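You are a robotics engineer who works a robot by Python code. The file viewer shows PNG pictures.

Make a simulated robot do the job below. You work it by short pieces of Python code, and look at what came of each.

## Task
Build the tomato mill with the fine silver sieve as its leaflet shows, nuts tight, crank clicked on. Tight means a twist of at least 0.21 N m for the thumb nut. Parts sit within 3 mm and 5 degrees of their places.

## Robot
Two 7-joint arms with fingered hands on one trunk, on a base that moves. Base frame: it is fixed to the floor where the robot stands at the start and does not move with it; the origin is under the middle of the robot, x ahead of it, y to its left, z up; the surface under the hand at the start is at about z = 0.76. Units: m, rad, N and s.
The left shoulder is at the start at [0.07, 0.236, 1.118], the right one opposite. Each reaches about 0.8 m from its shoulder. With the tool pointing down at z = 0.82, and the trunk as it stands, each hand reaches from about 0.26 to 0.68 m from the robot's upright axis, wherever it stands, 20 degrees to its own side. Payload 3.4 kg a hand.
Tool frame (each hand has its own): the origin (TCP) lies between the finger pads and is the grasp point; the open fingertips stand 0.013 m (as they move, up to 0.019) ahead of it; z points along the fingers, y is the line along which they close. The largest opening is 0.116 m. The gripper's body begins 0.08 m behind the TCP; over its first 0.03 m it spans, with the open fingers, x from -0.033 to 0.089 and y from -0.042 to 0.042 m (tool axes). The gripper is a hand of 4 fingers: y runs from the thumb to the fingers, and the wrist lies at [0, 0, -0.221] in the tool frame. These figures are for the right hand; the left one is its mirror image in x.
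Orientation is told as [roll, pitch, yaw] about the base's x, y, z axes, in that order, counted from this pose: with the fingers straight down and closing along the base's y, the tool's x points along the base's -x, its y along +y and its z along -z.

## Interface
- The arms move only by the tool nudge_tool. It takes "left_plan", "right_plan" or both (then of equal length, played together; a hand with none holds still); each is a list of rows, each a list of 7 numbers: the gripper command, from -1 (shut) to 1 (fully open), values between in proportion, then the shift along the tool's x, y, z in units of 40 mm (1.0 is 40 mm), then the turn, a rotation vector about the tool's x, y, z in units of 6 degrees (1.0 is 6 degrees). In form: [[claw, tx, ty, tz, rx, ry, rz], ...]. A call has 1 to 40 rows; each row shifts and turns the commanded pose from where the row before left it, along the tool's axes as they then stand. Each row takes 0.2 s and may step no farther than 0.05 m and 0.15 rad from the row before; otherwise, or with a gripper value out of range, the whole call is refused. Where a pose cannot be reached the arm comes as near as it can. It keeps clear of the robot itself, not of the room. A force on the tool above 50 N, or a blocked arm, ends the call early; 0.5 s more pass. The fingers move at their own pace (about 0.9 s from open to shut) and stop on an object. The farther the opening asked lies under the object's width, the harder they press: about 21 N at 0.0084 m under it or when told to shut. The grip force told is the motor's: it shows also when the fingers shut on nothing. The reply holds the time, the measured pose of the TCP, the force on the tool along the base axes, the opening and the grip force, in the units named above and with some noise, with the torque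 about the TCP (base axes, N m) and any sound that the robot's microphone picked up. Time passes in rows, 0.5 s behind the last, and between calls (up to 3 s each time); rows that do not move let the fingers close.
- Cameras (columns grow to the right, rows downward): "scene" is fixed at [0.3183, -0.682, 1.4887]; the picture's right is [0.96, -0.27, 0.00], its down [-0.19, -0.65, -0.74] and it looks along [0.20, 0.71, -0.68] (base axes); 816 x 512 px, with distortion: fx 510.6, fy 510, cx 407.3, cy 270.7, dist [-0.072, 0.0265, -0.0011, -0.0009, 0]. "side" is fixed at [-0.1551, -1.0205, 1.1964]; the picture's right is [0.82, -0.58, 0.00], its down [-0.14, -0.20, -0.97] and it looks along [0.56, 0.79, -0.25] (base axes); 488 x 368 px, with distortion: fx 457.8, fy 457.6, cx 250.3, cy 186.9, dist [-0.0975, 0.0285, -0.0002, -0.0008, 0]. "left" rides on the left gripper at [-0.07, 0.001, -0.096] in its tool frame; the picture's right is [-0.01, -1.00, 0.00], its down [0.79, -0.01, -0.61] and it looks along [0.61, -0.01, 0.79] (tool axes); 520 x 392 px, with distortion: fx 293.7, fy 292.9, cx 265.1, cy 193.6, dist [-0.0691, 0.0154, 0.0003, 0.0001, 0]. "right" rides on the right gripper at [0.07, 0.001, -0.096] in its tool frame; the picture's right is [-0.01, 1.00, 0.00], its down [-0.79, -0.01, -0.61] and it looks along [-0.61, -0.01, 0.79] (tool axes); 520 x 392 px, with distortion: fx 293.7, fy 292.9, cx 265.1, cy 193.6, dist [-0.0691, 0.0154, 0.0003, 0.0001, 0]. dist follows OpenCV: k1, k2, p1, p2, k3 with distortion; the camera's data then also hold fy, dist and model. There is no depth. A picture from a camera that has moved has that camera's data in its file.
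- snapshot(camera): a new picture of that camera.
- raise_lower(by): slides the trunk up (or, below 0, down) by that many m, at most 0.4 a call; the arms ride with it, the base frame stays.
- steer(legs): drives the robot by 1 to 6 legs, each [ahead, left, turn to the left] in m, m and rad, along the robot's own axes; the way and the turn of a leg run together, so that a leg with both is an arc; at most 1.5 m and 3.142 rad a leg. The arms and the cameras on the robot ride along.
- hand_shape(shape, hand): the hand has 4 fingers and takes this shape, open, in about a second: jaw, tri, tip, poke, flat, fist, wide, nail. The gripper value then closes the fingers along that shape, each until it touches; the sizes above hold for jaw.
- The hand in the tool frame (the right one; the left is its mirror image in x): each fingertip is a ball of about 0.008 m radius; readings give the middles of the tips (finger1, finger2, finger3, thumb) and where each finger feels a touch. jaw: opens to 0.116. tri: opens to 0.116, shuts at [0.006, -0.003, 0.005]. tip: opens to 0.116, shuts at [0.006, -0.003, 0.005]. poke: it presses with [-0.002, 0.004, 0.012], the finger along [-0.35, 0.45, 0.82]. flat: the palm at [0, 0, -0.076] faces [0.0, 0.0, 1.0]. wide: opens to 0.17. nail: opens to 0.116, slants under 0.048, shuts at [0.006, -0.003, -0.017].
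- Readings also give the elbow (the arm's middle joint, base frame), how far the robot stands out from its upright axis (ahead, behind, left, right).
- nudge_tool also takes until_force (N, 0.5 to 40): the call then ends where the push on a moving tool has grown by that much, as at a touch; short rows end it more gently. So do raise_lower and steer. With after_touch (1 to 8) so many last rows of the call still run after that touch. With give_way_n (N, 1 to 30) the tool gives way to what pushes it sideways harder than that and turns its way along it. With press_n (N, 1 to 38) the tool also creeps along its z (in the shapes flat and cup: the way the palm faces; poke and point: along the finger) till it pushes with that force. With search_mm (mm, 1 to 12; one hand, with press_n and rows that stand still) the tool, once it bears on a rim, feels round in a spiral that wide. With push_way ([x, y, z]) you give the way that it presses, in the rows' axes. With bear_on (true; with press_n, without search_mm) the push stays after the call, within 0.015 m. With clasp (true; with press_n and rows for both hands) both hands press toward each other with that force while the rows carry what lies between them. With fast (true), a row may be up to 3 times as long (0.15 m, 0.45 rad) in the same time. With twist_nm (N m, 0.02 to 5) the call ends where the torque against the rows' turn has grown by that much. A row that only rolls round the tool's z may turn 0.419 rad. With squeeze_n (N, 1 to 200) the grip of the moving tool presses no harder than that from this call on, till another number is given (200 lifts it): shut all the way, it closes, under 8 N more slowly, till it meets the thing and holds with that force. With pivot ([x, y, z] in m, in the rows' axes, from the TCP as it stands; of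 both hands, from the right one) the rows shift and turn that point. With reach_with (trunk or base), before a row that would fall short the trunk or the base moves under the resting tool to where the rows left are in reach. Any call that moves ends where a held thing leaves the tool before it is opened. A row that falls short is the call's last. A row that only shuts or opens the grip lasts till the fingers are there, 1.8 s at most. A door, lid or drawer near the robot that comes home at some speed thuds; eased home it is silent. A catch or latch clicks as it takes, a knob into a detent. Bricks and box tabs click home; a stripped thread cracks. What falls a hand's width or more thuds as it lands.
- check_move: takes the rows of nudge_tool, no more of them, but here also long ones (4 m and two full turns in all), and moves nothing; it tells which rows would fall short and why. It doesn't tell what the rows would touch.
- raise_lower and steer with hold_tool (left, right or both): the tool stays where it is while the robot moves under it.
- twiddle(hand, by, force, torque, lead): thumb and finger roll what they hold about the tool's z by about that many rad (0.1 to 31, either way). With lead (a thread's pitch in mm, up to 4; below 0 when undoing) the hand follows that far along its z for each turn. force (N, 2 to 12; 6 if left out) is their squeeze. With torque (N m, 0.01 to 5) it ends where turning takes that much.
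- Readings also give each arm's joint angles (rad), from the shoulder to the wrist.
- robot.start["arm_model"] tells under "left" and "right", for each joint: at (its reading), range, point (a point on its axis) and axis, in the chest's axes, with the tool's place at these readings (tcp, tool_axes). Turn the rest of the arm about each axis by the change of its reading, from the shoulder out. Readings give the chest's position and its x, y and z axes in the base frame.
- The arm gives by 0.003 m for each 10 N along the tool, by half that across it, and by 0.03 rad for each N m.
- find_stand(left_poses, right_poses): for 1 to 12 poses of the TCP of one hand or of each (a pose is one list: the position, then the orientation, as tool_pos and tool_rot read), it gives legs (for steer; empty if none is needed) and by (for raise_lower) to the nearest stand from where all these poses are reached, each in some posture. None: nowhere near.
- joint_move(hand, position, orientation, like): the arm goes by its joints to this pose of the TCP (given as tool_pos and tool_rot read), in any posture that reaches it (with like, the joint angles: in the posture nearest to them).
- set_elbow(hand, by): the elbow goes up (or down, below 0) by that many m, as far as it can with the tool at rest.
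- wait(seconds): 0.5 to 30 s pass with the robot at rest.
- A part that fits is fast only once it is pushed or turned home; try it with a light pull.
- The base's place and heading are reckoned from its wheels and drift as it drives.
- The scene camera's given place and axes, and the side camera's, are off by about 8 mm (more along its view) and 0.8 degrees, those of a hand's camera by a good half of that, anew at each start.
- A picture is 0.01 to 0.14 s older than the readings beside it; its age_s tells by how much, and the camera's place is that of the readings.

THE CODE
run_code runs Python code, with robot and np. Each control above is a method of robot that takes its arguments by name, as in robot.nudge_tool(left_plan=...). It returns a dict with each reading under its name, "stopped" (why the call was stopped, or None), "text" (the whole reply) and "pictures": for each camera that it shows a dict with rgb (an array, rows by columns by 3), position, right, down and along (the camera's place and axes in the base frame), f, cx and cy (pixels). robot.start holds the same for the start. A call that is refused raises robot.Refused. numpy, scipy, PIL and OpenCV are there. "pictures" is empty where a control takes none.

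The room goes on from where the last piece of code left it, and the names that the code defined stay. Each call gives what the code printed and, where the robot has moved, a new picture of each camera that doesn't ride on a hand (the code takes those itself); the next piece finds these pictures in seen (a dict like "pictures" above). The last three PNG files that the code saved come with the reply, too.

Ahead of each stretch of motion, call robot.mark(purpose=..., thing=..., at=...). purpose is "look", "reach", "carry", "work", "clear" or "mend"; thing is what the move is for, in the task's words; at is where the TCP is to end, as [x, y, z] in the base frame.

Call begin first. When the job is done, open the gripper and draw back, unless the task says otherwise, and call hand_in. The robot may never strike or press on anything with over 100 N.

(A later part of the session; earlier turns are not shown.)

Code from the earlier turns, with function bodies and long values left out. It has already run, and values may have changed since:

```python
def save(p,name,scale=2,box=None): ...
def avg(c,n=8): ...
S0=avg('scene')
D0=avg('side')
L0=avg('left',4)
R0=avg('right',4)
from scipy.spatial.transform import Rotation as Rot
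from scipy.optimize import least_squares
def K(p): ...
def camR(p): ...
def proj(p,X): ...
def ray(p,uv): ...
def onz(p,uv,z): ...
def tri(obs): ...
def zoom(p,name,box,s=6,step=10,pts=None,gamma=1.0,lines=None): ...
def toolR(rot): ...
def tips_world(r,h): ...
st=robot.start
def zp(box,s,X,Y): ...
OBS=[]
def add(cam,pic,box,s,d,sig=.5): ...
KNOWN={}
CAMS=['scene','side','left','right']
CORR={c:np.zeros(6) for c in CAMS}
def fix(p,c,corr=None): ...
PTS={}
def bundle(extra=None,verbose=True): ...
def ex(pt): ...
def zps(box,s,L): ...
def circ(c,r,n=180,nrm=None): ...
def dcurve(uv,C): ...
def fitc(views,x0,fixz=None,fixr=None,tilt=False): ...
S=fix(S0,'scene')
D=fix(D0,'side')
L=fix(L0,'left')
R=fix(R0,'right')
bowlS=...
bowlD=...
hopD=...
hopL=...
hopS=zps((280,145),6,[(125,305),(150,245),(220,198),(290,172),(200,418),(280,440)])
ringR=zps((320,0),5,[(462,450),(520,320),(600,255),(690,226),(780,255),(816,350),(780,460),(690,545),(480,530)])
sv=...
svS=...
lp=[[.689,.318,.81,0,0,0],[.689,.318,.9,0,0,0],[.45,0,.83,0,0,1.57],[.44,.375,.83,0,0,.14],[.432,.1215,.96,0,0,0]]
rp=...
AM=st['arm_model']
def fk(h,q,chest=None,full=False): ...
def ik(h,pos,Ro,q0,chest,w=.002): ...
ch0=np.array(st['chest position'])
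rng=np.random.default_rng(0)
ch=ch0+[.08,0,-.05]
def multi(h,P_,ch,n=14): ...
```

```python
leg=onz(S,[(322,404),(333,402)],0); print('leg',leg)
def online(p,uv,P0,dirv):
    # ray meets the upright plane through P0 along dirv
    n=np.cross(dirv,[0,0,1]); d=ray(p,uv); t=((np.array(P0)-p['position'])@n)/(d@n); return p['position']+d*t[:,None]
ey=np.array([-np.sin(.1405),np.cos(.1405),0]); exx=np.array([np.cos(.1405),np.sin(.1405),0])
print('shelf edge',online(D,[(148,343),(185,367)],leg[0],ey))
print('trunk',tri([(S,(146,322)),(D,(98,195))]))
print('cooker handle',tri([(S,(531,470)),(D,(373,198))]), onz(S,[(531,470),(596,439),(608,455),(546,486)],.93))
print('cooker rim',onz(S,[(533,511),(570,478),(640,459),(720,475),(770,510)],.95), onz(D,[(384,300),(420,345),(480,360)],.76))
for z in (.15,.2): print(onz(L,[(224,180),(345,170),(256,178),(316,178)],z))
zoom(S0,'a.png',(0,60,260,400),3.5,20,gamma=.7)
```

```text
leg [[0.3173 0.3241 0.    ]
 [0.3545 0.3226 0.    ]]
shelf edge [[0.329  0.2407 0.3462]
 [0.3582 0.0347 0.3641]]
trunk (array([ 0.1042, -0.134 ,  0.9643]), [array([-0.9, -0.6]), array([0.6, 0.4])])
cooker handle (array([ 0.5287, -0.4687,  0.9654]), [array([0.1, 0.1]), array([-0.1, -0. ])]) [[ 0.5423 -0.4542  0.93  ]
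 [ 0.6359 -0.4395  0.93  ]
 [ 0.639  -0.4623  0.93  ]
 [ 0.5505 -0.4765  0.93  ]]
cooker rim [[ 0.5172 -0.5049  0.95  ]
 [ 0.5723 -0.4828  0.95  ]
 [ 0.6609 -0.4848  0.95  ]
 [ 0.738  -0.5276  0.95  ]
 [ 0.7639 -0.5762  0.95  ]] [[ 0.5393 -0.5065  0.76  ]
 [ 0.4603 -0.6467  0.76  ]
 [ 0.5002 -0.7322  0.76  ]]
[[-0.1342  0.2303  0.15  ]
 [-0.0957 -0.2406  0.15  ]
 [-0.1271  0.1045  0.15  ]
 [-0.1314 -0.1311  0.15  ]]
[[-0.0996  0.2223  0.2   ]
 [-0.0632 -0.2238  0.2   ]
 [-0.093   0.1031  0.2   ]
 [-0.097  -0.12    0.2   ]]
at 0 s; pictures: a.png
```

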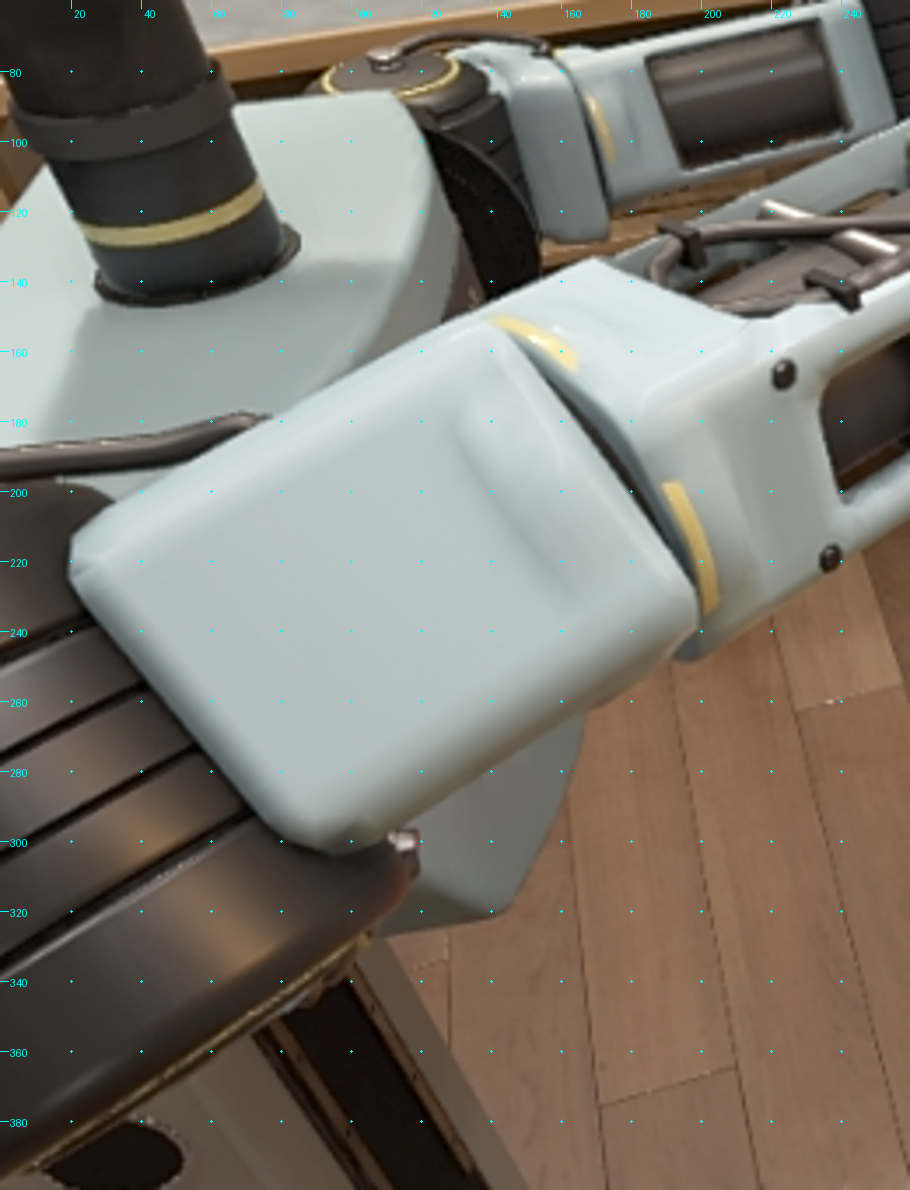

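```python
qr0=np.array(st['right_joint angles']); ql0=np.array(st['left_joint angles'])
for like in ([1.9,.6,-1.5,1.9,1.8,-1.7,-.5],[2.2,.7,-1.9,1.9,2.1,-1.5,-.5]):
    q,e,er=ik('right',np.array([.37,-.245,1.07]),toolR([0,0,0]),np.array(like),ch0); print(q.round(2),e,er)
    for t in np.linspace(0,1,7):
        p,Ro,J=fk('right',qr0+(q-qr0)*t,ch0,True); print('  ',p.round(2),Ro[:,2].round(2),J[3].round(2),J[5].round(2))
ch=ch0+[.1,0,0]
def chain(h,q,poses,ch,n=6):
    p0,R0_=fk(h,q,ch)
    for P_ in poses:
        p1=np.array(P_[:3]);R1=toolR(P_[3:]); rv=Rot.from_matrix(R1@R0_.T).as_rotvec(); em=0
        for t in np.linspace(0,1,n+1)[1:]:
            q,e,er=ik(h,p0+(p1-p0)*t,Rot.from_rotvec(rv*t).as_matrix()@R0_,q,ch); em=max(em,e)
        print(np.round(P_,2),q.round(2),'err %.1f'%(em*1000),fk(h,q,ch,True)[2][3].round(2)); p0,R0_=p1,R1
    return q
for yaw in (0,1.57,-1.57,3.1):
    print('yaw',yaw); chain('left',ql0,[[.56,.2,1.02,0,0,yaw/2],[.689,.318,.95,0,0,yaw],[.689,.318,.81,0,0,yaw],[.45,0,.83,0,0,yaw]],ch)
```

```text
[ 1.97  1.12 -1.44  2.06  1.98 -1.91 -0.55] 1.0880262333072018e-05 3.6010591171764335e-05
   [ 0.4  -0.25  1.09] [ 0. -0. -1.] [ 0.16 -0.44  1.29] [ 0.4  -0.25  1.31]
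   [ 0.38 -0.33  1.1 ] [ 0.07  0.06 -1.  ] [ 0.09 -0.47  1.26] [ 0.36 -0.35  1.32]
   [ 0.36 -0.37  1.09] [ 0.09  0.19 -0.98] [ 0.06 -0.5   1.21] [ 0.34 -0.41  1.3 ]
   [ 0.36 -0.36  1.06] [ 0.07  0.31 -0.95] [ 0.07 -0.51  1.16] [ 0.34 -0.43  1.27]
   [ 0.36 -0.31  1.05] [ 0.01  0.35 -0.94] [ 0.11 -0.51  1.13] [ 0.36 -0.39  1.26]
   [ 0.37 -0.27  1.06] [-0.03  0.24 -0.97] [ 0.16 -0.5   1.13] [ 0.37 -0.32  1.27]
   [ 0.37 -0.24  1.07] [-0. -0. -1.] [ 0.2  -0.47  1.18] [ 0.37 -0.24  1.29]
[ 2.36  1.11 -1.88  2.06  2.07 -1.77 -0.62] 1.0518276665304342e-05 3.496531957383623e-05
   [ 0.4  -0.25  1.09] [ 0. -0. -1.] [ 0.16 -0.44  1.29] [ 0.4  -0.25  1.31]
   [ 0.38 -0.34  1.1 ] [ 0.08  0.09 -0.99] [ 0.08 -0.47  1.26] [ 0.36 -0.36  1.32]
   [ 0.36 -0.37  1.08] [ 0.12  0.26 -0.96] [ 0.05 -0.5   1.2 ] [ 0.33 -0.43  1.3 ]
   [ 0.36 -0.34  1.06] [ 0.1   0.4  -0.91] [ 0.07 -0.51  1.15] [ 0.34 -0.43  1.26]
   [ 0.37 -0.29  1.05] [ 0.02  0.43 -0.9 ] [ 0.12 -0.51  1.13] [ 0.37 -0.39  1.25]
   [ 0.37 -0.25  1.06] [-0.03  0.29 -0.96] [ 0.16 -0.49  1.16] [ 0.38 -0.31  1.27]
   [ 0.37 -0.24  1.07] [-0. -0. -1.] [ 0.18 -0.47  1.22] [ 0.37 -0.24  1.29]
yaw 0
[0.56 0.2  1.02 0.   0.   0.  ] [ 1.5   0.8  -1.11  1.77 -1.53  1.99 -0.6 ] err 0.0 [0.38 0.41 1.12]
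[0.69 0.32 0.95 0.   0.   0.  ] [ 1.49  0.69 -1.23  1.05 -1.78  1.79 -1.24] err 0.0 [0.4  0.39 1.11]
[0.69 0.32 0.81 0.   0.   0.  ] [ 1.25  0.67 -1.28  1.01 -1.82  1.52 -1.26] err 0.0 [0.39 0.38 1.06]
[0.45 0.   0.83 0.   0.   0.  ] [ 1.14  0.34 -1.4   1.95 -1.94  1.73 -0.03] err 0.0 [0.41 0.3  1.01]
yaw 1.57
[0.56 0.2  1.02 0.   0.   0.78] [ 1.5   0.8  -1.11  1.77 -1.53  1.99  0.18] err 0.0 [0.38 0.41 1.12]
[0.69 0.32 0.95 0.   0.   1.57] [ 1.48  0.68 -1.21  1.05 -1.79  1.8   0.33] err 0.0 [0.4  0.39 1.11]
[0.69 0.32 0.81 0.   0.   1.57] [ 1.24  0.67 -1.26  1.01 -1.84  1.52  0.31] err 0.0 [0.39 0.38 1.05]
[0.45 0.   0.83 0.   0.   1.57] [ 1.12  0.34 -1.39  1.95 -1.95  1.75  1.54] err 0.0 [0.41 0.3  1.01]
yaw -1.57
[ 0.56  0.2   1.02  0.    0.   -0.78] [ 1.5   0.8  -1.11  1.77 -1.53  1.99 -1.39] err 0.0 [0.38 0.41 1.12]
[ 0.69  0.32  0.95  0.    0.   -1.57] [ 1.5   0.69 -1.24  1.05 -1.76  1.79 -2.81] err 0.0 [0.4  0.39 1.11]
[ 0.69  0.32  0.81  0.    0.   -1.57] [ 1.26  0.67 -1.3   1.01 -1.81  1.51 -2.83] err 0.0 [0.39 0.38 1.06]
[ 0.45  0.    0.83  0.    0.   -1.57] [ 1.15  0.35 -1.41  1.95 -1.93  1.72 -1.59] err 0.0 [0.42 0.3  1.02]
yaw 3.1
[0.56 0.2  1.02 0.   0.   1.55] [ 1.5   0.8  -1.11  1.77 -1.53  1.99  0.95] err 0.0 [0.38 0.41 1.12]
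[0.69 0.32 0.95 0.   0.   3.1 ] [ 1.47  0.68 -1.19  1.05 -1.8   1.81  1.85] err 0.0 [0.4  0.39 1.11]
[0.69 0.32 0.81 0.   0.   3.1 ] [ 1.23  0.67 -1.24  1.01 -1.85  1.53  1.83] err 0.0 [0.39 0.38 1.05]
[0.45 0.   0.83 0.   0.   3.1 ] [ 0.92  0.29 -1.21  1.95 -2.12  1.91  2.98] err 0.0 [0.39 0.29 0.96]
at 0 s; pictures: none, as the robot has not moved
```

```python
ST=dict(st)
def upd(r):
    for k,v in r.items():
        if k not in('pictures',): ST[k]=v
    return r
def pose(h): return np.array(ST[h+'_tool_pos']),toolR(ST[h+'_tool_rot'])
def rep(r,h):
    print('t',r.get('clock'),'stopped:',r.get('stopped'))
    for k in ('tool_pos','tool_rot','contact_force','ft_torque','opening','gripper_force','joint angles'): print('  ',k,r.get(h+'_'+k))
    known=set(st.keys())
    for k,v in r.items():
        if k not in known: print('  +',k,v)
def snap(c,n=3):
    ims=[]
    for i in range(n):
        r=robot.snapshot(camera=c); p=r['pictures'][c]; ims.append(p)
    q=dict(p); q['rgb']=np.clip(np.mean([i['rgb'].astype(float) for i in ims],0)+.5,0,255).astype(np.uint8)
    for k in ('position','right','down','along'): q[k]=np.mean([i[k] for i in ims],0)
    return q
robot.mark(purpose='reach',thing='fine silver sieve',at=[.36,-.245,1.07])
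r=upd(robot.joint_move(hand='right',position=[.36,-.245,1.07],orientation=[0,0,.14],like=[2.1,1.0,-1.6,2.06,2.0,-1.85,-.6])); rep(r,'right'); print(r['text'])
R1=snap('right'); S1=snap('scene',6); D1=snap('side',6)
save(R1,'a.png')
```

```text
t 4.8 stopped: None
   tool_pos [0.3596, -0.2447, 1.0699]
   tool_rot [-0.001, -0.001, 0.141]
   contact_force [0.2, -0.5, 0.3]
   ft_torque [-0.03, 0.02, -0.02]
   opening 0.1157
   gripper_force 0.0
   joint angles [2.272, 1.148, -1.742, 2.107, 2.059, -1.827, -0.714]
clock: 4.8
left_tool_pos: [0.4605, 0.0757, 1.0104]
left_tool_rot: [0.001, 0.002, 0.0]
left_contact_force: [-0.5, -0.1, 0.0]
left_ft_torque: [-0.01, 0.01, 0.03]
left_opening: 0.1158
left_gripper_force: 0.2
left_shape: jaw
left_fingertips: [[-0.0192, 0.0657, 0.005], [0.0204, 0.0656, 0.005], [0.0193, -0.0662, 0.0046], [-0.019, -0.0659, 0.0046]]
left_joint angles: [1.531, 0.436, -1.164, 1.646, -1.581, 1.962, -0.37]
left_elbow: [0.3281, 0.3294, 1.1181]
right_tool_pos: [0.3596, -0.2447, 1.0699]
right_tool_rot: [-0.001, -0.001, 0.141]
right_contact_force: [0.2, -0.5, 0.3]
right_ft_torque: [-0.03, 0.02, -0.02]
right_opening: 0.1157
right_gripper_force: 0.0
right_shape: jaw
right_fingertips: [[0.0198, 0.066, 0.0051], [-0.0187, 0.066, 0.0053], [-0.019, -0.0659, 0.005], [0.0193, -0.0657, 0.0052]]
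right_joint angles: [2.272, 1.148, -1.742, 2.107, 2.059, -1.827, -0.714]
right_elbow: [0.179, -0.4731, 1.2022]
trunk travel left (down, up): [-0.625, 0.315]
robot x, y, heading: [0.0016, -0.0, 0.0]
stands out: [0.556, 0.263, 0.398, 0.542]
chest position: [0.0037, -0.0002, 1.1176]
chest axes: [[1.0, 0.0, -0.0026], [0.0, 1.0, 0.0007], [0.0026, -0.0007, 1.0]]
at 5 s; pictures: scene, side, a.png
```

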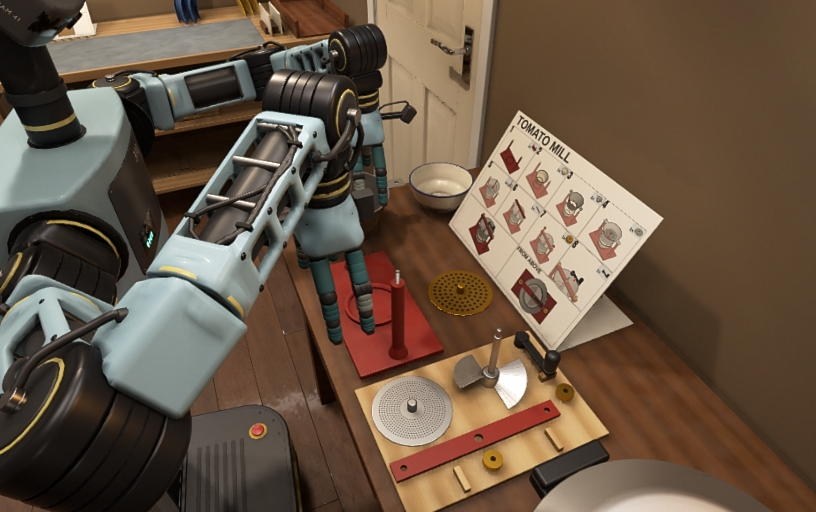

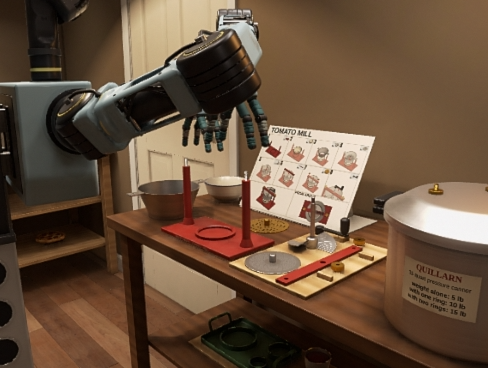

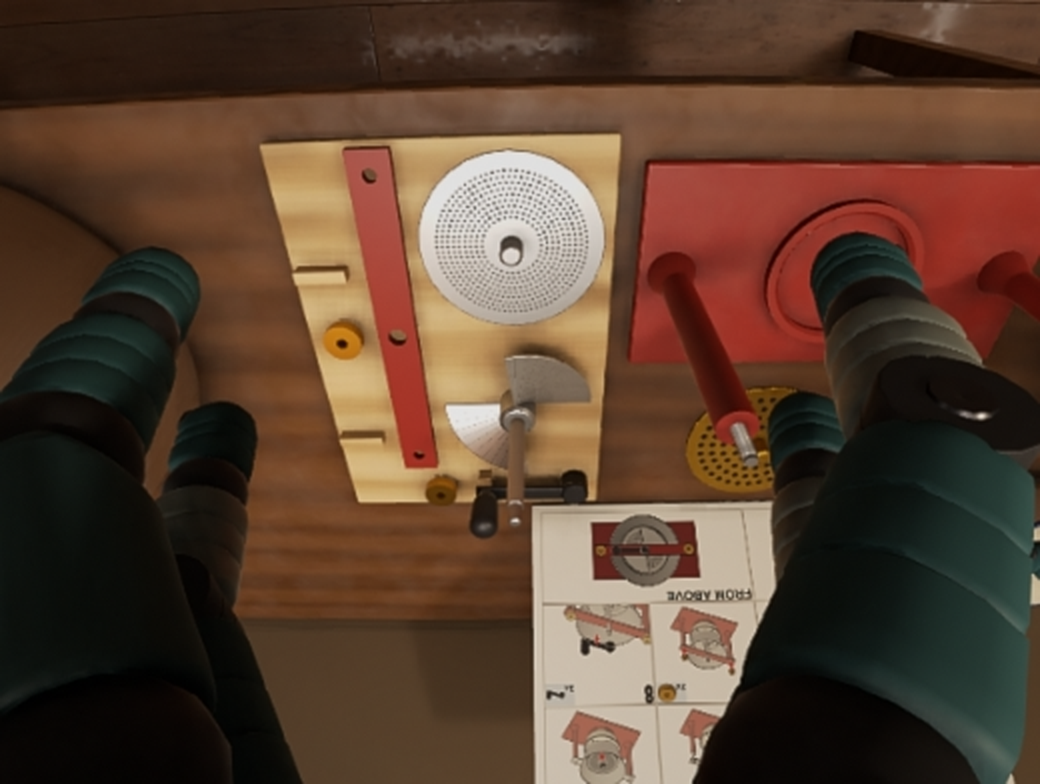

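```python
ST1=dict(ST)
robot.mark(purpose='reach',thing='bowl',at=[.5605,.0757,1.0104])
r=upd(robot.steer(legs=[[.10,0,0]])); rep(r,'left'); rep(r,'right'); print(r['robot x, y, heading'],r['chest position'],r['chest axes'])
R2=snap('right'); L2=snap('left'); S2=snap('scene',6); D2=snap('side',6); ST2=dict(ST)
save(R2,'a.png',2.5); save(L2,'b.png',2.5)
```

```text
t 6.5 stopped: None
   tool_pos [0.5627, 0.0752, 1.0094]
   tool_rot [0.001, 0.004, 0.0]
   contact_force [0.2, 0.5, 0.4]
   ft_torque [-0.01, 0.02, -0.02]
   opening 0.1158
   gripper_force 0.2
   joint angles [1.531, 0.435, -1.164, 1.642, -1.581, 1.962, -0.372]
t 6.5 stopped: None
   tool_pos [0.4608, -0.2451, 1.0692]
   tool_rot [-0.001, 0.004, 0.138]
   contact_force [0.1, -0.3, -0.2]
   ft_torque [-0.03, 0.0, 0.01]
   opening 0.1157
   gripper_force 0.0
   joint angles [2.272, 1.147, -1.742, 2.105, 2.061, -1.826, -0.714]
[0.1011, 0.0008, -0.001] [0.1056, 0.0, 1.1177] [[1.0, -0.0015, -0.0041], [0.0015, 1.0, 0.0007], [0.0041, -0.0007, 1.0]]
at 6 s; pictures: scene, side, a.png, b.png
```

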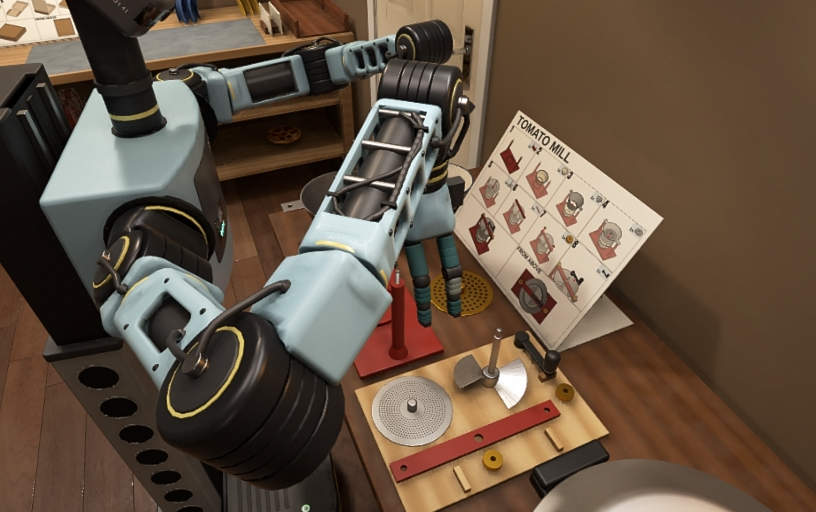

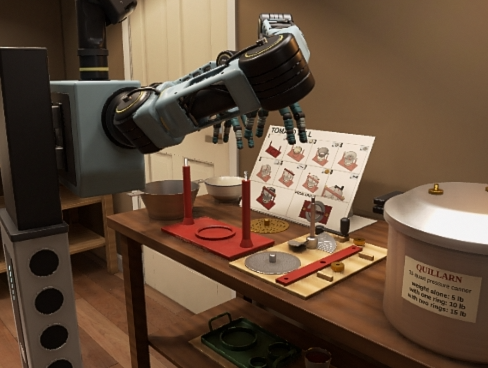

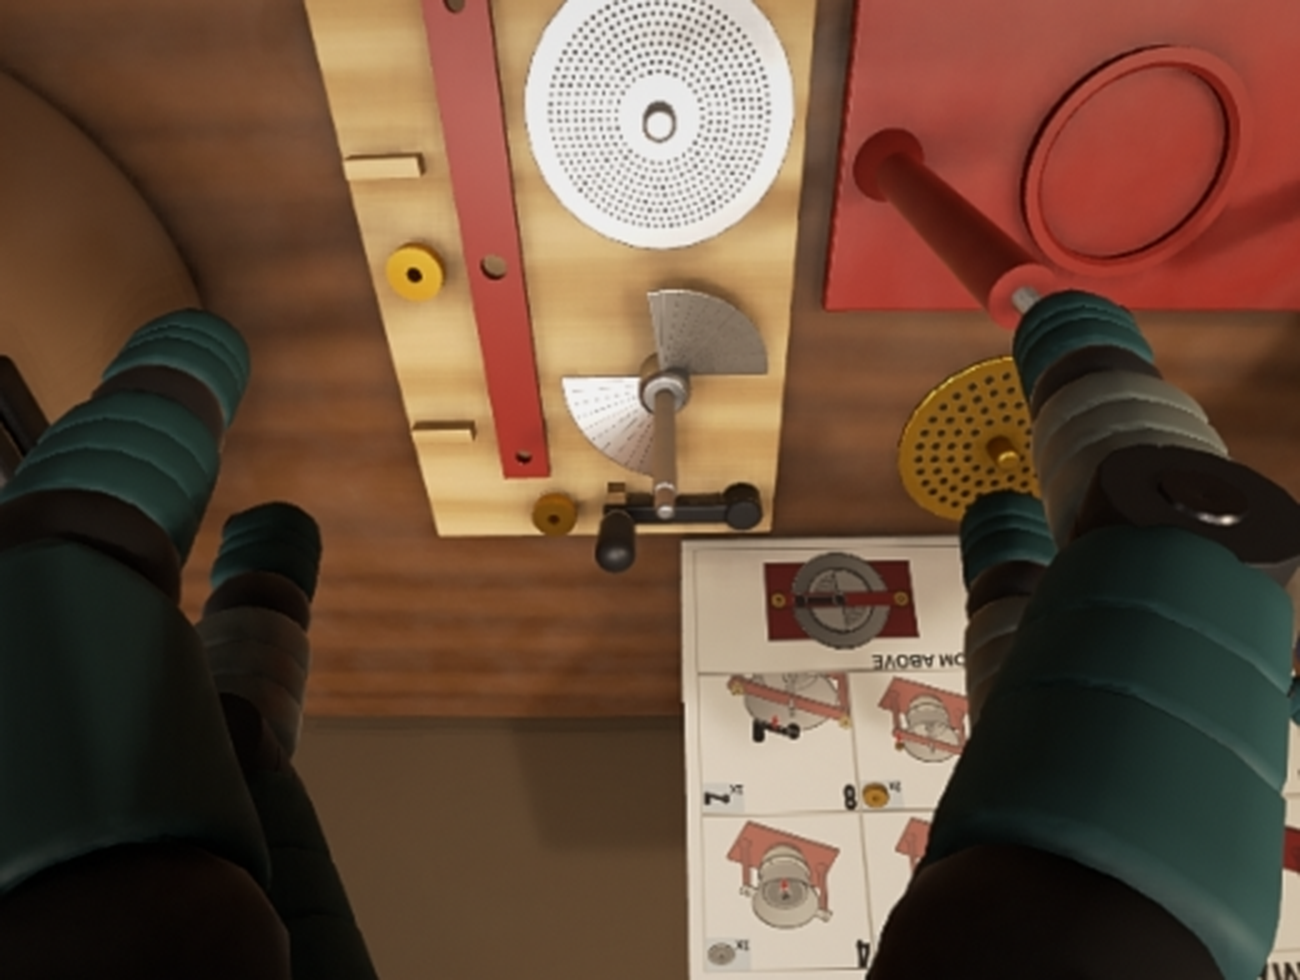

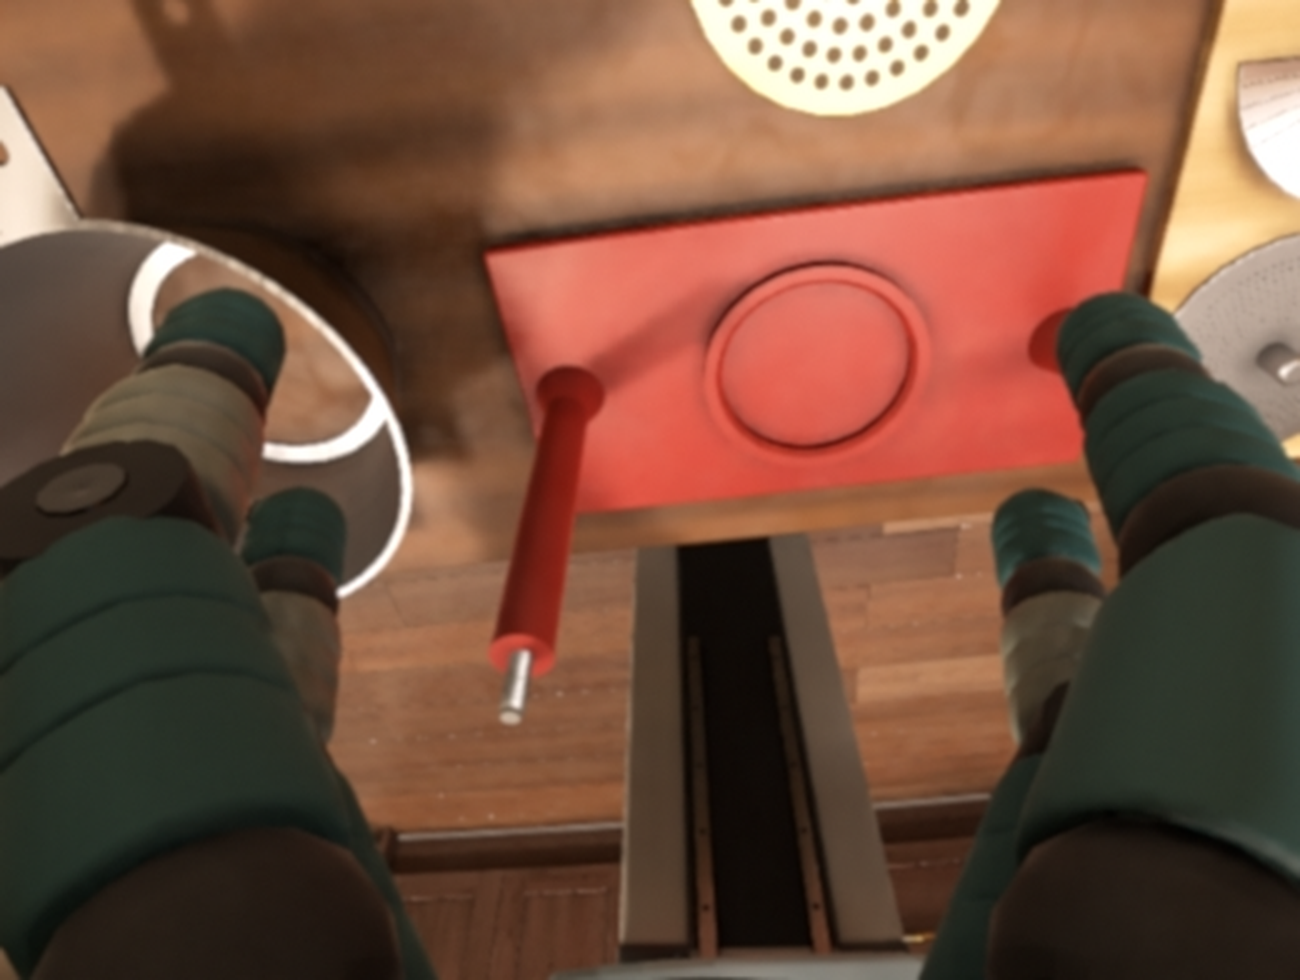

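```python
for i in range(3):
    r=robot.snapshot(camera='left'); p=r['pictures']['left']; print(p['position'],p['along'],p['right'],r.get('left_tool_pos'),r.get('left_tool_rot'))
zoom(R1,'a.png',(120,55,400,280),5)
zoom(R2,'b.png',(130,0,430,240),4.5)
zoom(L2,'c.png',(180,50,520,300),4)
```

```text
[0.6332 0.0758 1.1055] [-0.6098 -0.0047 -0.7925] [ 0.0087 -1.     -0.0007] None None
[0.6332 0.0758 1.1055] [-0.6098 -0.0047 -0.7925] [ 0.0087 -1.     -0.0007] None None
[0.6332 0.0758 1.1055] [-0.6098 -0.0047 -0.7925] [ 0.0087 -1.     -0.0007] None None
at 6 s; pictures: a.png, b.png, c.png
```

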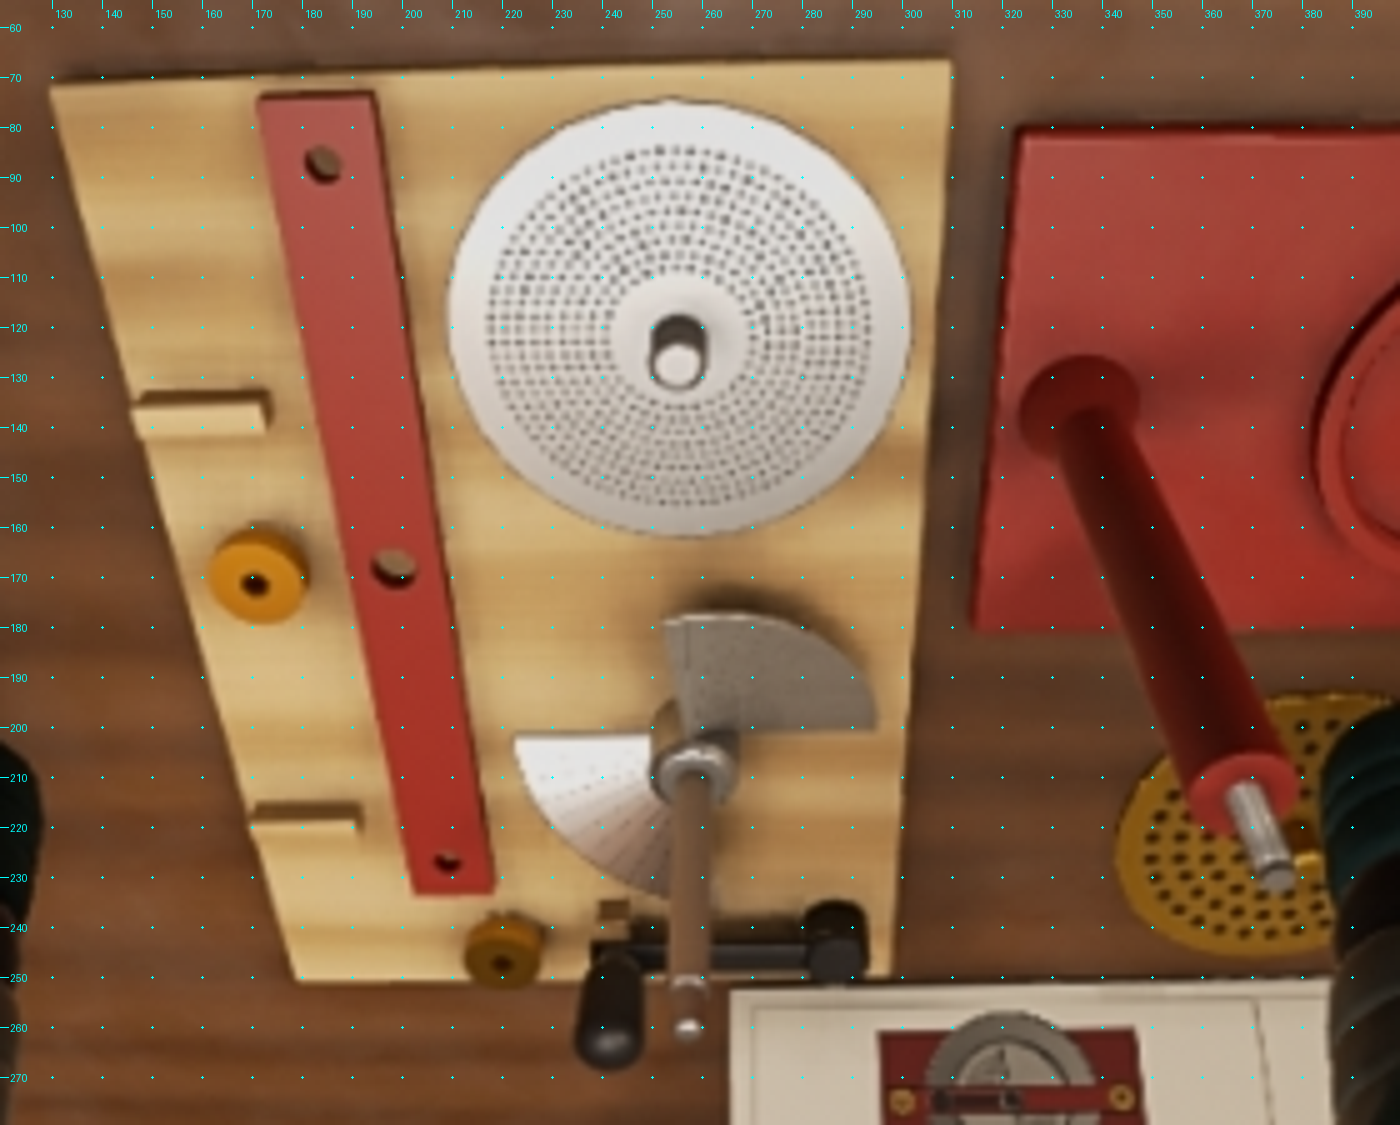

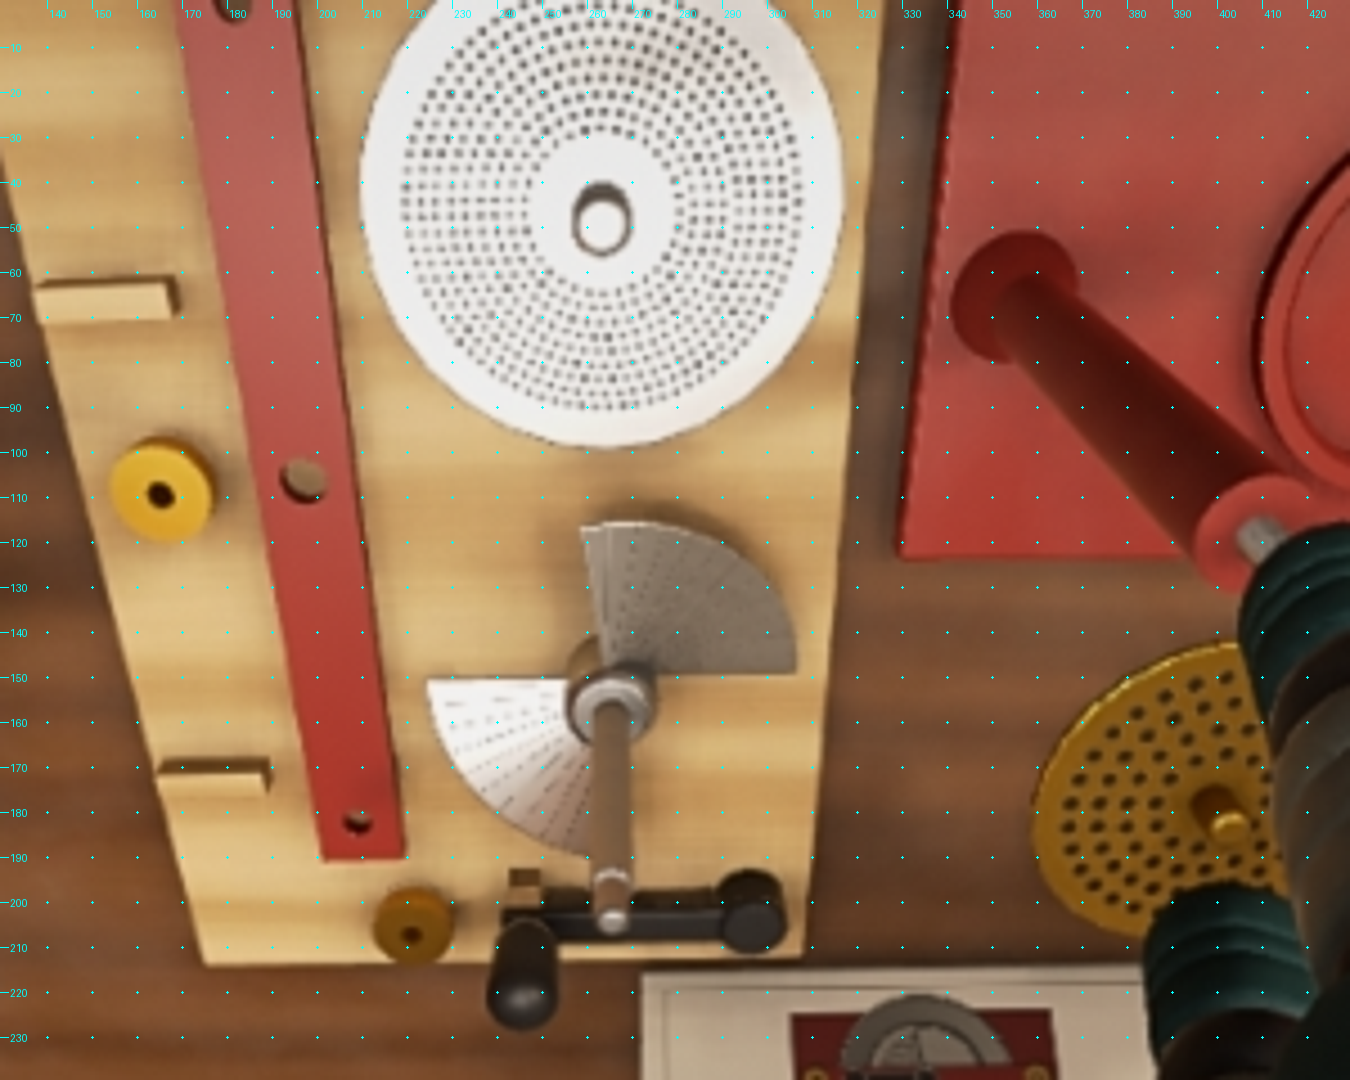

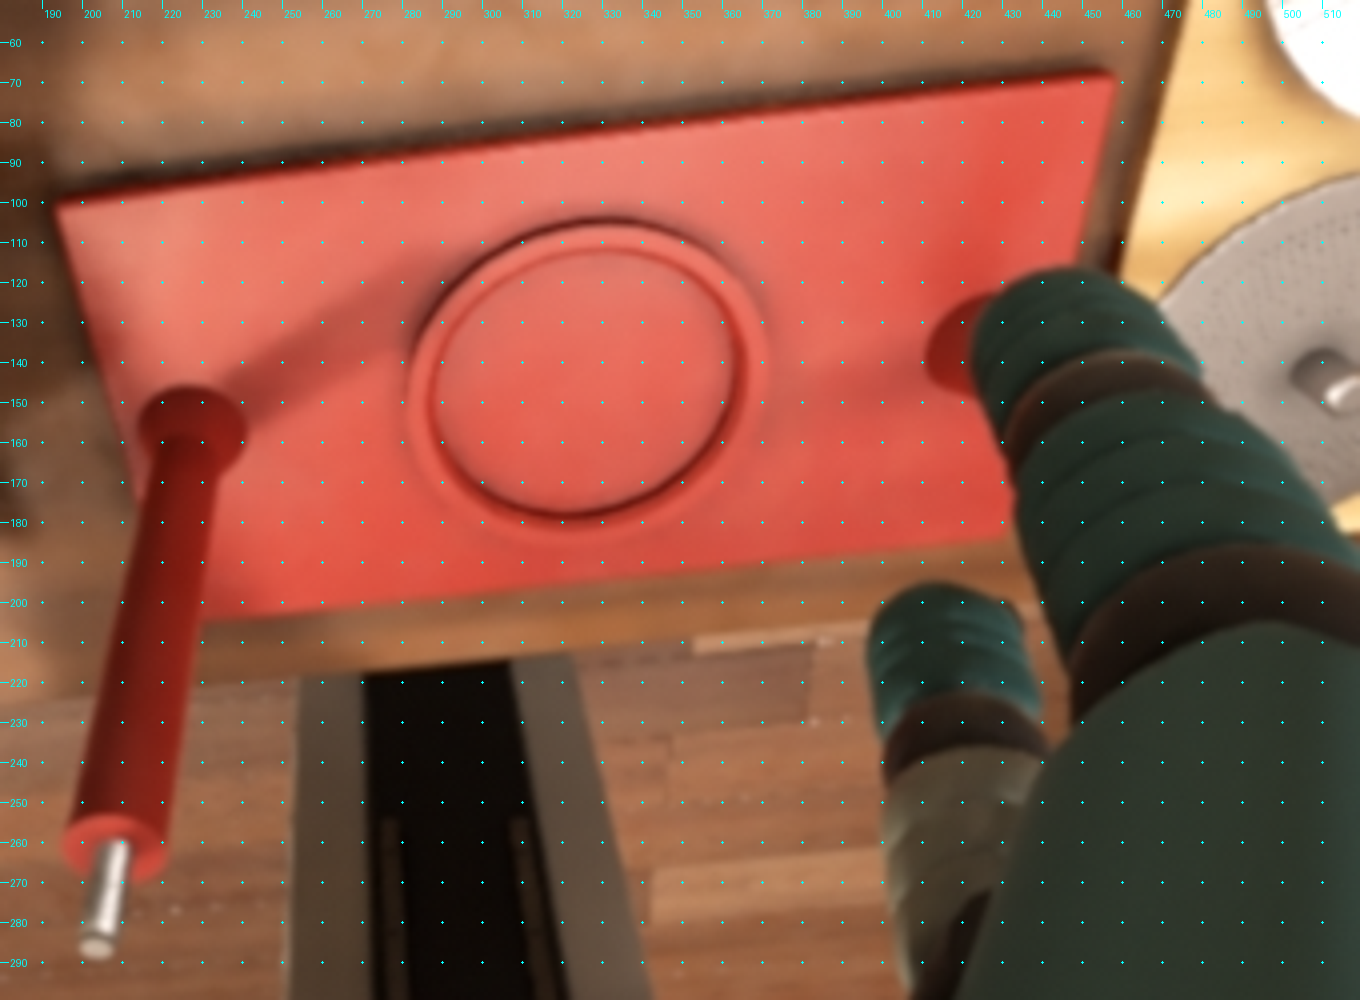

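```python
OBS[:]=[o for o in OBS if o[2]!='ring' and not(o[1] is R0 and o[2]=='sR')]
add('right',R1,(120,55),5,dict(bNR=(49,88),bNL=(951,61),bFR=(297,981),bFL=(890,976),hN=(323,164),hM=(394,568),hF=(446,862),n1=(255,584),n2=(502,963),sp=(678,366),rt=(688,1026),pNR=(1021,136),pFR=(976,630),tR=(1245,794),sR=(1277,877)))
add('right',R2,(130,0),4.5,dict(bFR=(205,965),bFL=(802,957),hM=(304,480),hF=(358,823),n1=(161,494),n2=(412,935),sp=(602,226),rt=(612,919),pFR=(901,558),ch=(753,922),gp=(1231,825)))
add('left',L2,(180,50),4,dict(pFL=(57,207),pFR=(1116,75),tL=(115,849),sL=(97,948)))
add('left',L2,(180,50),4,dict(sp=(1348,395)),1.)
CIRC=[] # cam,pic,name,uv,sig
def addc(cam,pic,name,uv,sig=.7): CIRC.append((cam,pic,name,np.array(uv),sig))
CP={'sieve':np.array([.4615,-.2423,.7715,.0652]),'ringtop':np.array([.449,-.002,.7785,.047]),'hoprim':np.array([.4506,.2789,.8492,.0967]),'bowl':np.array([.6892,.3178,.8291,.0772])}
addc('right',R0,'sieve',sv);addc('scene',S0,'sieve',svS)
addc('right',R1,'sieve',zps((120,55),5,[(447,315),(490,190),(580,118),(680,100),(800,140),(885,225),(912,325),(880,435),(790,515),(690,537),(570,510),(480,425)]))
addc('right',R2,'sieve',zps((130,0),4.5,[(362,190),(390,55),(440,0),(775,0),(825,85),(845,195),(815,315),(730,410),(610,448),(490,418),(400,325)]))
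addc('right',R0,'ringtop',ringR)
addc('left',L2,'ringtop',zps((180,50),4,[(429,385),(460,305),(530,258),(610,245),(690,270),(738,320),(746,390),(715,455),(650,503),(570,520),(490,497),(442,445)]))
addc('left',L0,'ringtop',zps((0,0),2.7,[(788,180),(826,82),(930,33),(1005,62),(1043,150),(1003,243),(900,298),(815,262)]))
addc('side',D0,'hoprim',hopD);addc('left',L0,'hoprim',hopL);addc('scene',S0,'hoprim',hopS)
addc('left',L2,'hoprim',zps((0,0),2.5,[(20,239),(90,225),(160,237),(230,263),(300,308),(360,370),(395,430),(407,490),(390,550),(345,590)]))
addc('scene',S0,'bowl',bowlS);addc('side',D0,'bowl',bowlD)
PRE={id(L0),id(R0),id(R1)}; DRIFT=np.zeros(3); PICC={}
def drift(X,d):
    X=np.atleast_2d(X); return Rot.from_rotvec([0,0,d[2]]).apply(X)+[d[0],d[1],0]
def fix(p,c,corr=None,dr=None,pc=None):
    x=CORR[c] if corr is None else corr
    if pc is None: pc=PICC.get(id(p),np.zeros(6))
    x=x+pc
    R=camR(p); q=dict(p); R2=Rot.from_rotvec(x[:3]).as_matrix()@R; pos=p['position']+x[3:]@R
    if id(p) in PRE:
        d=DRIFT if dr is None else dr
        R2=Rot.from_rotvec([0,0,d[2]]).apply(R2); pos=drift(pos,d)[0]
    q['right'],q['down'],q['along']=R2; q['position']=pos; return q
def cres(p,uv,c):
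    # pixel distance of edge points to a level circle
    d=ray(p,uv); t=(c[2]-p['position'][2])/d[:,2]; X=p['position']+d*t[:,None]; v=X[:,:2]-c[:2]; a=np.arctan2(v[:,1],v[:,0])
    for it in range(3):
        Pt=lambda a:proj(p,np.c_[c[0]+c[3]*np.cos(a),c[1]+c[3]*np.sin(a),c[2]+0*a])
        A=Pt(a);T=(Pt(a+1e-3)-A)/1e-3; a=a+np.clip(((uv-A)*T).sum(1)/(T*T).sum(1),-.3,.3)
    return ((uv-A)[:,0]*T[:,1]-(uv-A)[:,1]*T[:,0])/np.linalg.norm(T,axis=1)
from scipy.sparse import lil_matrix
def bundle(extra=None,verbose=True,show=None):
    names=sorted({o[2] for o in OBS if o[2] not in KNOWN}); names=[n for n in names if sum(o[2]==n for o in OBS)>=2]
    obs=[o for o in OBS if o[2] in names or o[2] in KNOWN]; cn=sorted({o[2] for o in CIRC})
    X0=[PTS[n] if n in PTS else tri([(fix(o[1],o[0]),o[3]) for o in obs if o[2]==n])[0] for n in names]
    sig={'scene':[.009]*3+[.005,.005,.009],'side':[.009]*3+[.005,.005,.009],'left':[.006]*3+[.003,.003,.005],'right':[.006]*3+[.003,.003,.005]}
    G={}
    for o in obs: G.setdefault(id(o[1]),[o[0],o[1],[],[]])[2].append(o)
    for o in CIRC: G.setdefault(id(o[1]),[o[0],o[1],[],[]])[3].append(o)
    hp=[k for k,g in G.items() if g[0] in('left','right')]
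    n1=27+3*len(names); n2=n1+4*len(cn); cache={}
    def f(x,det=False):
        co={c:x[6*i:6*i+6] for i,c in enumerate(CAMS)}; dr=x[24:27]; pt=dict(zip(names,x[27:n1].reshape(-1,3))); cp=dict(zip(cn,x[n1:n2].reshape(-1,4))); pcs=dict(zip(hp,x[n2:].reshape(-1,6)))
        for k,v in KNOWN.items(): pt[k]=drift(v,dr)[0] if k.startswith('tip') else v
        res=[];dd=[]
        for k,(c,pic,g,gc) in G.items():
            pc=pcs.get(k,np.zeros(6))
            key=(k,np.concatenate([co[c],dr,pc]+[pt[o[2]] for o in g]+[cp[o[2]] for o in gc]).tobytes())
            if key in cache and not det: res+=cache[key]; continue
            p=fix(pic,c,co[c],dr,pc); rr=[]
            if g:
                e=proj(p,[pt[o[2]] for o in g])-np.array([o[3] for o in g]); rr.append((e/np.array([o[4] for o in g])[:,None]).ravel()); dd+=[(c,o[2],ee) for o,ee in zip(g,e)]
            for o in gc:
                e=cres(p,o[3],cp[o[2]]); rr.append(e/o[4]); dd.append((c,o[2],np.array([np.sqrt(np.mean(e**2))])))
            cache[key]=rr; res+=rr
        if extra: pt.update({'C'+k:v for k,v in cp.items()}); res.append(np.array(extra(pt)))
        pr=[co[c]/sig[c] for c in CAMS]+[dr/[.0015,.001,.002]]+[pcs[k]/([.0015]*3+[.0003]*3) for k in hp]
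        return dd if det else np.concatenate(res+pr)
    x0=np.concatenate([CORR[c] for c in CAMS]+[DRIFT,np.ravel(X0)]+[CP[n] for n in cn]+[PICC.get(k,np.zeros(6)) for k in hp])
    s=least_squares(f,x0,loss='soft_l1',f_scale=2,x_scale=.001,max_nfev=12)
    for i,c in enumerate(CAMS): CORR[c]=s.x[6*i:6*i+6]
    DRIFT[:]=s.x[24:27]; PTS.update(dict(zip(names,s.x[27:n1].reshape(-1,3)))); CP.update(dict(zip(cn,s.x[n1:n2].reshape(-1,4)))); PICC.update(dict(zip(hp,s.x[n2:].reshape(-1,6))))
    if verbose:
        for c in CAMS: print(c,CORR[c])
        print('drift',DRIFT)
        for n in names:
            if show is None or n in show: print(n,PTS[n])
        for n in cn: print(n,CP[n])
        print('big',[(c,n,np.round(e,1).tolist()) for c,n,e in f(s.x,True) if np.abs(e).max()>.9])
def ex(pt):
    r=[]
    for g in (['bNL','bNR','bFR','bFL'],['hN','hM','hF'],['pNL','pNR','pFR','pFL'],['sL','sR'],['tL','tR'],['n1','n2']):
        z=np.array([pt[n][2] for n in g]); r+=list((z-z.mean())/.0004)
    r+=list((pt['sL']-pt['tL'])[:2]/.0003)+list((pt['sR']-pt['tR'])[:2]/.0003)
    r+=list(((pt['tL']+pt['tR'])[:2]/2-pt['Cringtop'][:2])/.0004)
    r+=list((pt['sp'][:2]-pt['Csieve'][:2])/.0003)
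    r+=[(np.linalg.norm(pt['tL']-pt['tR'])-np.linalg.norm(pt['hN']-pt['hF']))/.0004]
    return r
import time; t0=time.time(); bundle(ex); print(time.time()-t0,np.linalg.norm(PTS['sL']-PTS['sR']))
```

```text
scene [-0.0084 -0.0002  0.0116  0.0076 -0.0017  0.0019]
side [-0.0073 -0.0033 -0.0057  0.001  -0.001  -0.0036]
left [ 0.0016 -0.0049 -0.0055 -0.0014  0.      0.0062]
right [-0.0031  0.0028 -0.0107  0.0041 -0.002   0.0041]
drift [ 0.0015 -0.0003 -0.0011]
bFL [ 0.7202 -0.1341  0.768 ]
bFR [ 0.7514 -0.3677  0.7681]
bNL [ 0.3796 -0.1813  0.768 ]
bNR [ 0.4115 -0.4136  0.768 ]
ch [ 0.6904 -0.1615  0.7896]
gp [0.6327 0.0035 0.7784]
hF [ 0.6693 -0.3065  0.7776]
hM [ 0.545  -0.3234  0.7776]
hN [ 0.4213 -0.3401  0.7777]
n1 [ 0.551  -0.3645  0.7848]
n2 [ 0.7128 -0.2849  0.7849]
pFL [0.5092 0.1562 0.7722]
pFR [ 0.5504 -0.138   0.772 ]
pNL [0.3544 0.1354 0.7721]
pNR [ 0.3944 -0.1601  0.7721]
rt [ 0.6031 -0.2236  0.9012]
sL [0.4356 0.1223 0.9679]
sR [ 0.4691 -0.1258  0.9678]
sp [ 0.462  -0.2427  0.7901]
tL [0.4357 0.1223 0.9437]
tR [ 0.4691 -0.1258  0.9438]
bowl [0.6932 0.3177 0.8287 0.0774]
hoprim [0.4522 0.2822 0.8498 0.0977]
ringtop [ 0.4524 -0.0018  0.779   0.049 ]
sieve [ 0.462  -0.2428  0.7713  0.0655]
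big [('right', 'ringtop', [1.2]), ('scene', 'tip6', [0.9, -1.0]), ('right', 'ch', [-0.1, 1.0]), ('left', 'sp', [1.3, -0.1])]
18.571174144744873 0.2503596592194448
at 6 s; pictures: none, as the robot has not moved
```

```python
from scipy.spatial.transform import Slerp
GR={'left':1.,'right':1.}
def yawR(deg,roll=0,pitch=0): return toolR([roll,pitch,np.radians(deg)])
def sample(p0,R0,wps,v=.04,w=.13,blend=.04,ease=True,nmin=2):
    # wps: (pos,R[,grip]); flowing path, corners rounded
    P=[np.array(p0)]+[np.array(q[0],float) for q in wps]; Rs=[R0]+[q[1] for q in wps]
    rv=[Rot.from_matrix(Rs[i+1]@Rs[i].T).as_rotvec() for i in range(len(wps))]
    c=np.array([max(np.linalg.norm(P[i+1]-P[i])/v,np.linalg.norm(rv[i])/w,1e-3) for i in range(len(wps))]); cs=np.r_[0,np.cumsum(c)]
    def at(s):
        i=min(max(np.searchsorted(cs,s)-1,0),len(c)-1); t=np.clip((s-cs[i])/c[i],0,1)
        return P[i]+(P[i+1]-P[i])*t,Rot.from_rotvec(rv[i]*t).as_matrix()@Rs[i]
    n=max(nmin,int(np.ceil(cs[-1]+(2 if ease else 0)))); wt=np.ones(n)
    if ease and n>=4: wt[[0,-1]]=.35; wt[[1,-2]]=.75
    ss=np.cumsum(wt)/wt.sum()*cs[-1]; out=[]
    for s in ss:
        hw=min(blend/v,s,cs[-1]-s)
        if len(wps)>1 and hw>1e-6:
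            pr=[at(x) for x in np.linspace(s-hw,s+hw,9)]; out.append((np.mean([a for a,b in pr],0),Rot.from_matrix([b for a,b in pr]).mean().as_matrix()))
        else: out.append(at(s))
    return out
def torows(p0,R0,traj,g0,g1=None,gspan=(0,1)):
    rows=[];p,Rr=np.array(p0),R0; n=len(traj)
    for i,(p1,R1) in enumerate(traj):
        t=np.clip(((i+1)/n-gspan[0])/(gspan[1]-gspan[0]),0,1); g=g0 if g1 is None else g0+(g1-g0)*t
        rows.append([float(g)]+list(Rr.T@(p1-p)/.04)+list(Rot.from_matrix(Rr.T@R1).as_rotvec()/np.radians(6))); p,Rr=p1,R1
    return [[float(x) for x in r] for r in rows]
def plan(h,wps,grip=None,gspan=(0,1),start=None,**kw):
    p0,R0_=start if start is not None else pose(h)
    return torows(p0,R0_,sample(p0,R0_,wps,**kw),GR[h],grip,gspan)
def check(h,rows):
    r=robot.check_move(**{h+'_plan':rows}); print('check:',r['text'][:600])
def run(h,rows,quiet=False,**kw):
    r=upd(robot.nudge_tool(**{h+'_plan':rows},**kw)); GR[h]=rows[-1][0]
    if not quiet: rep(r,h)
    return r
robot.mark(purpose='reach',thing='bowl',at=[.693,.318,.94])
rows=plan('left',[([.61,.26,1.0],yawR(85)),([.693,.318,.94],yawR(140))]); print(len(rows)); check('left',rows)
```

```text
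21
check: every row is in reach
left fingertips at the last pose, as now bent (base frame): [[0.633, 0.281, 0.936], [0.662, 0.256, 0.936], [0.747, 0.357, 0.937], [0.718, 0.382, 0.937]]
at 6 s; pictures: scene, side
```

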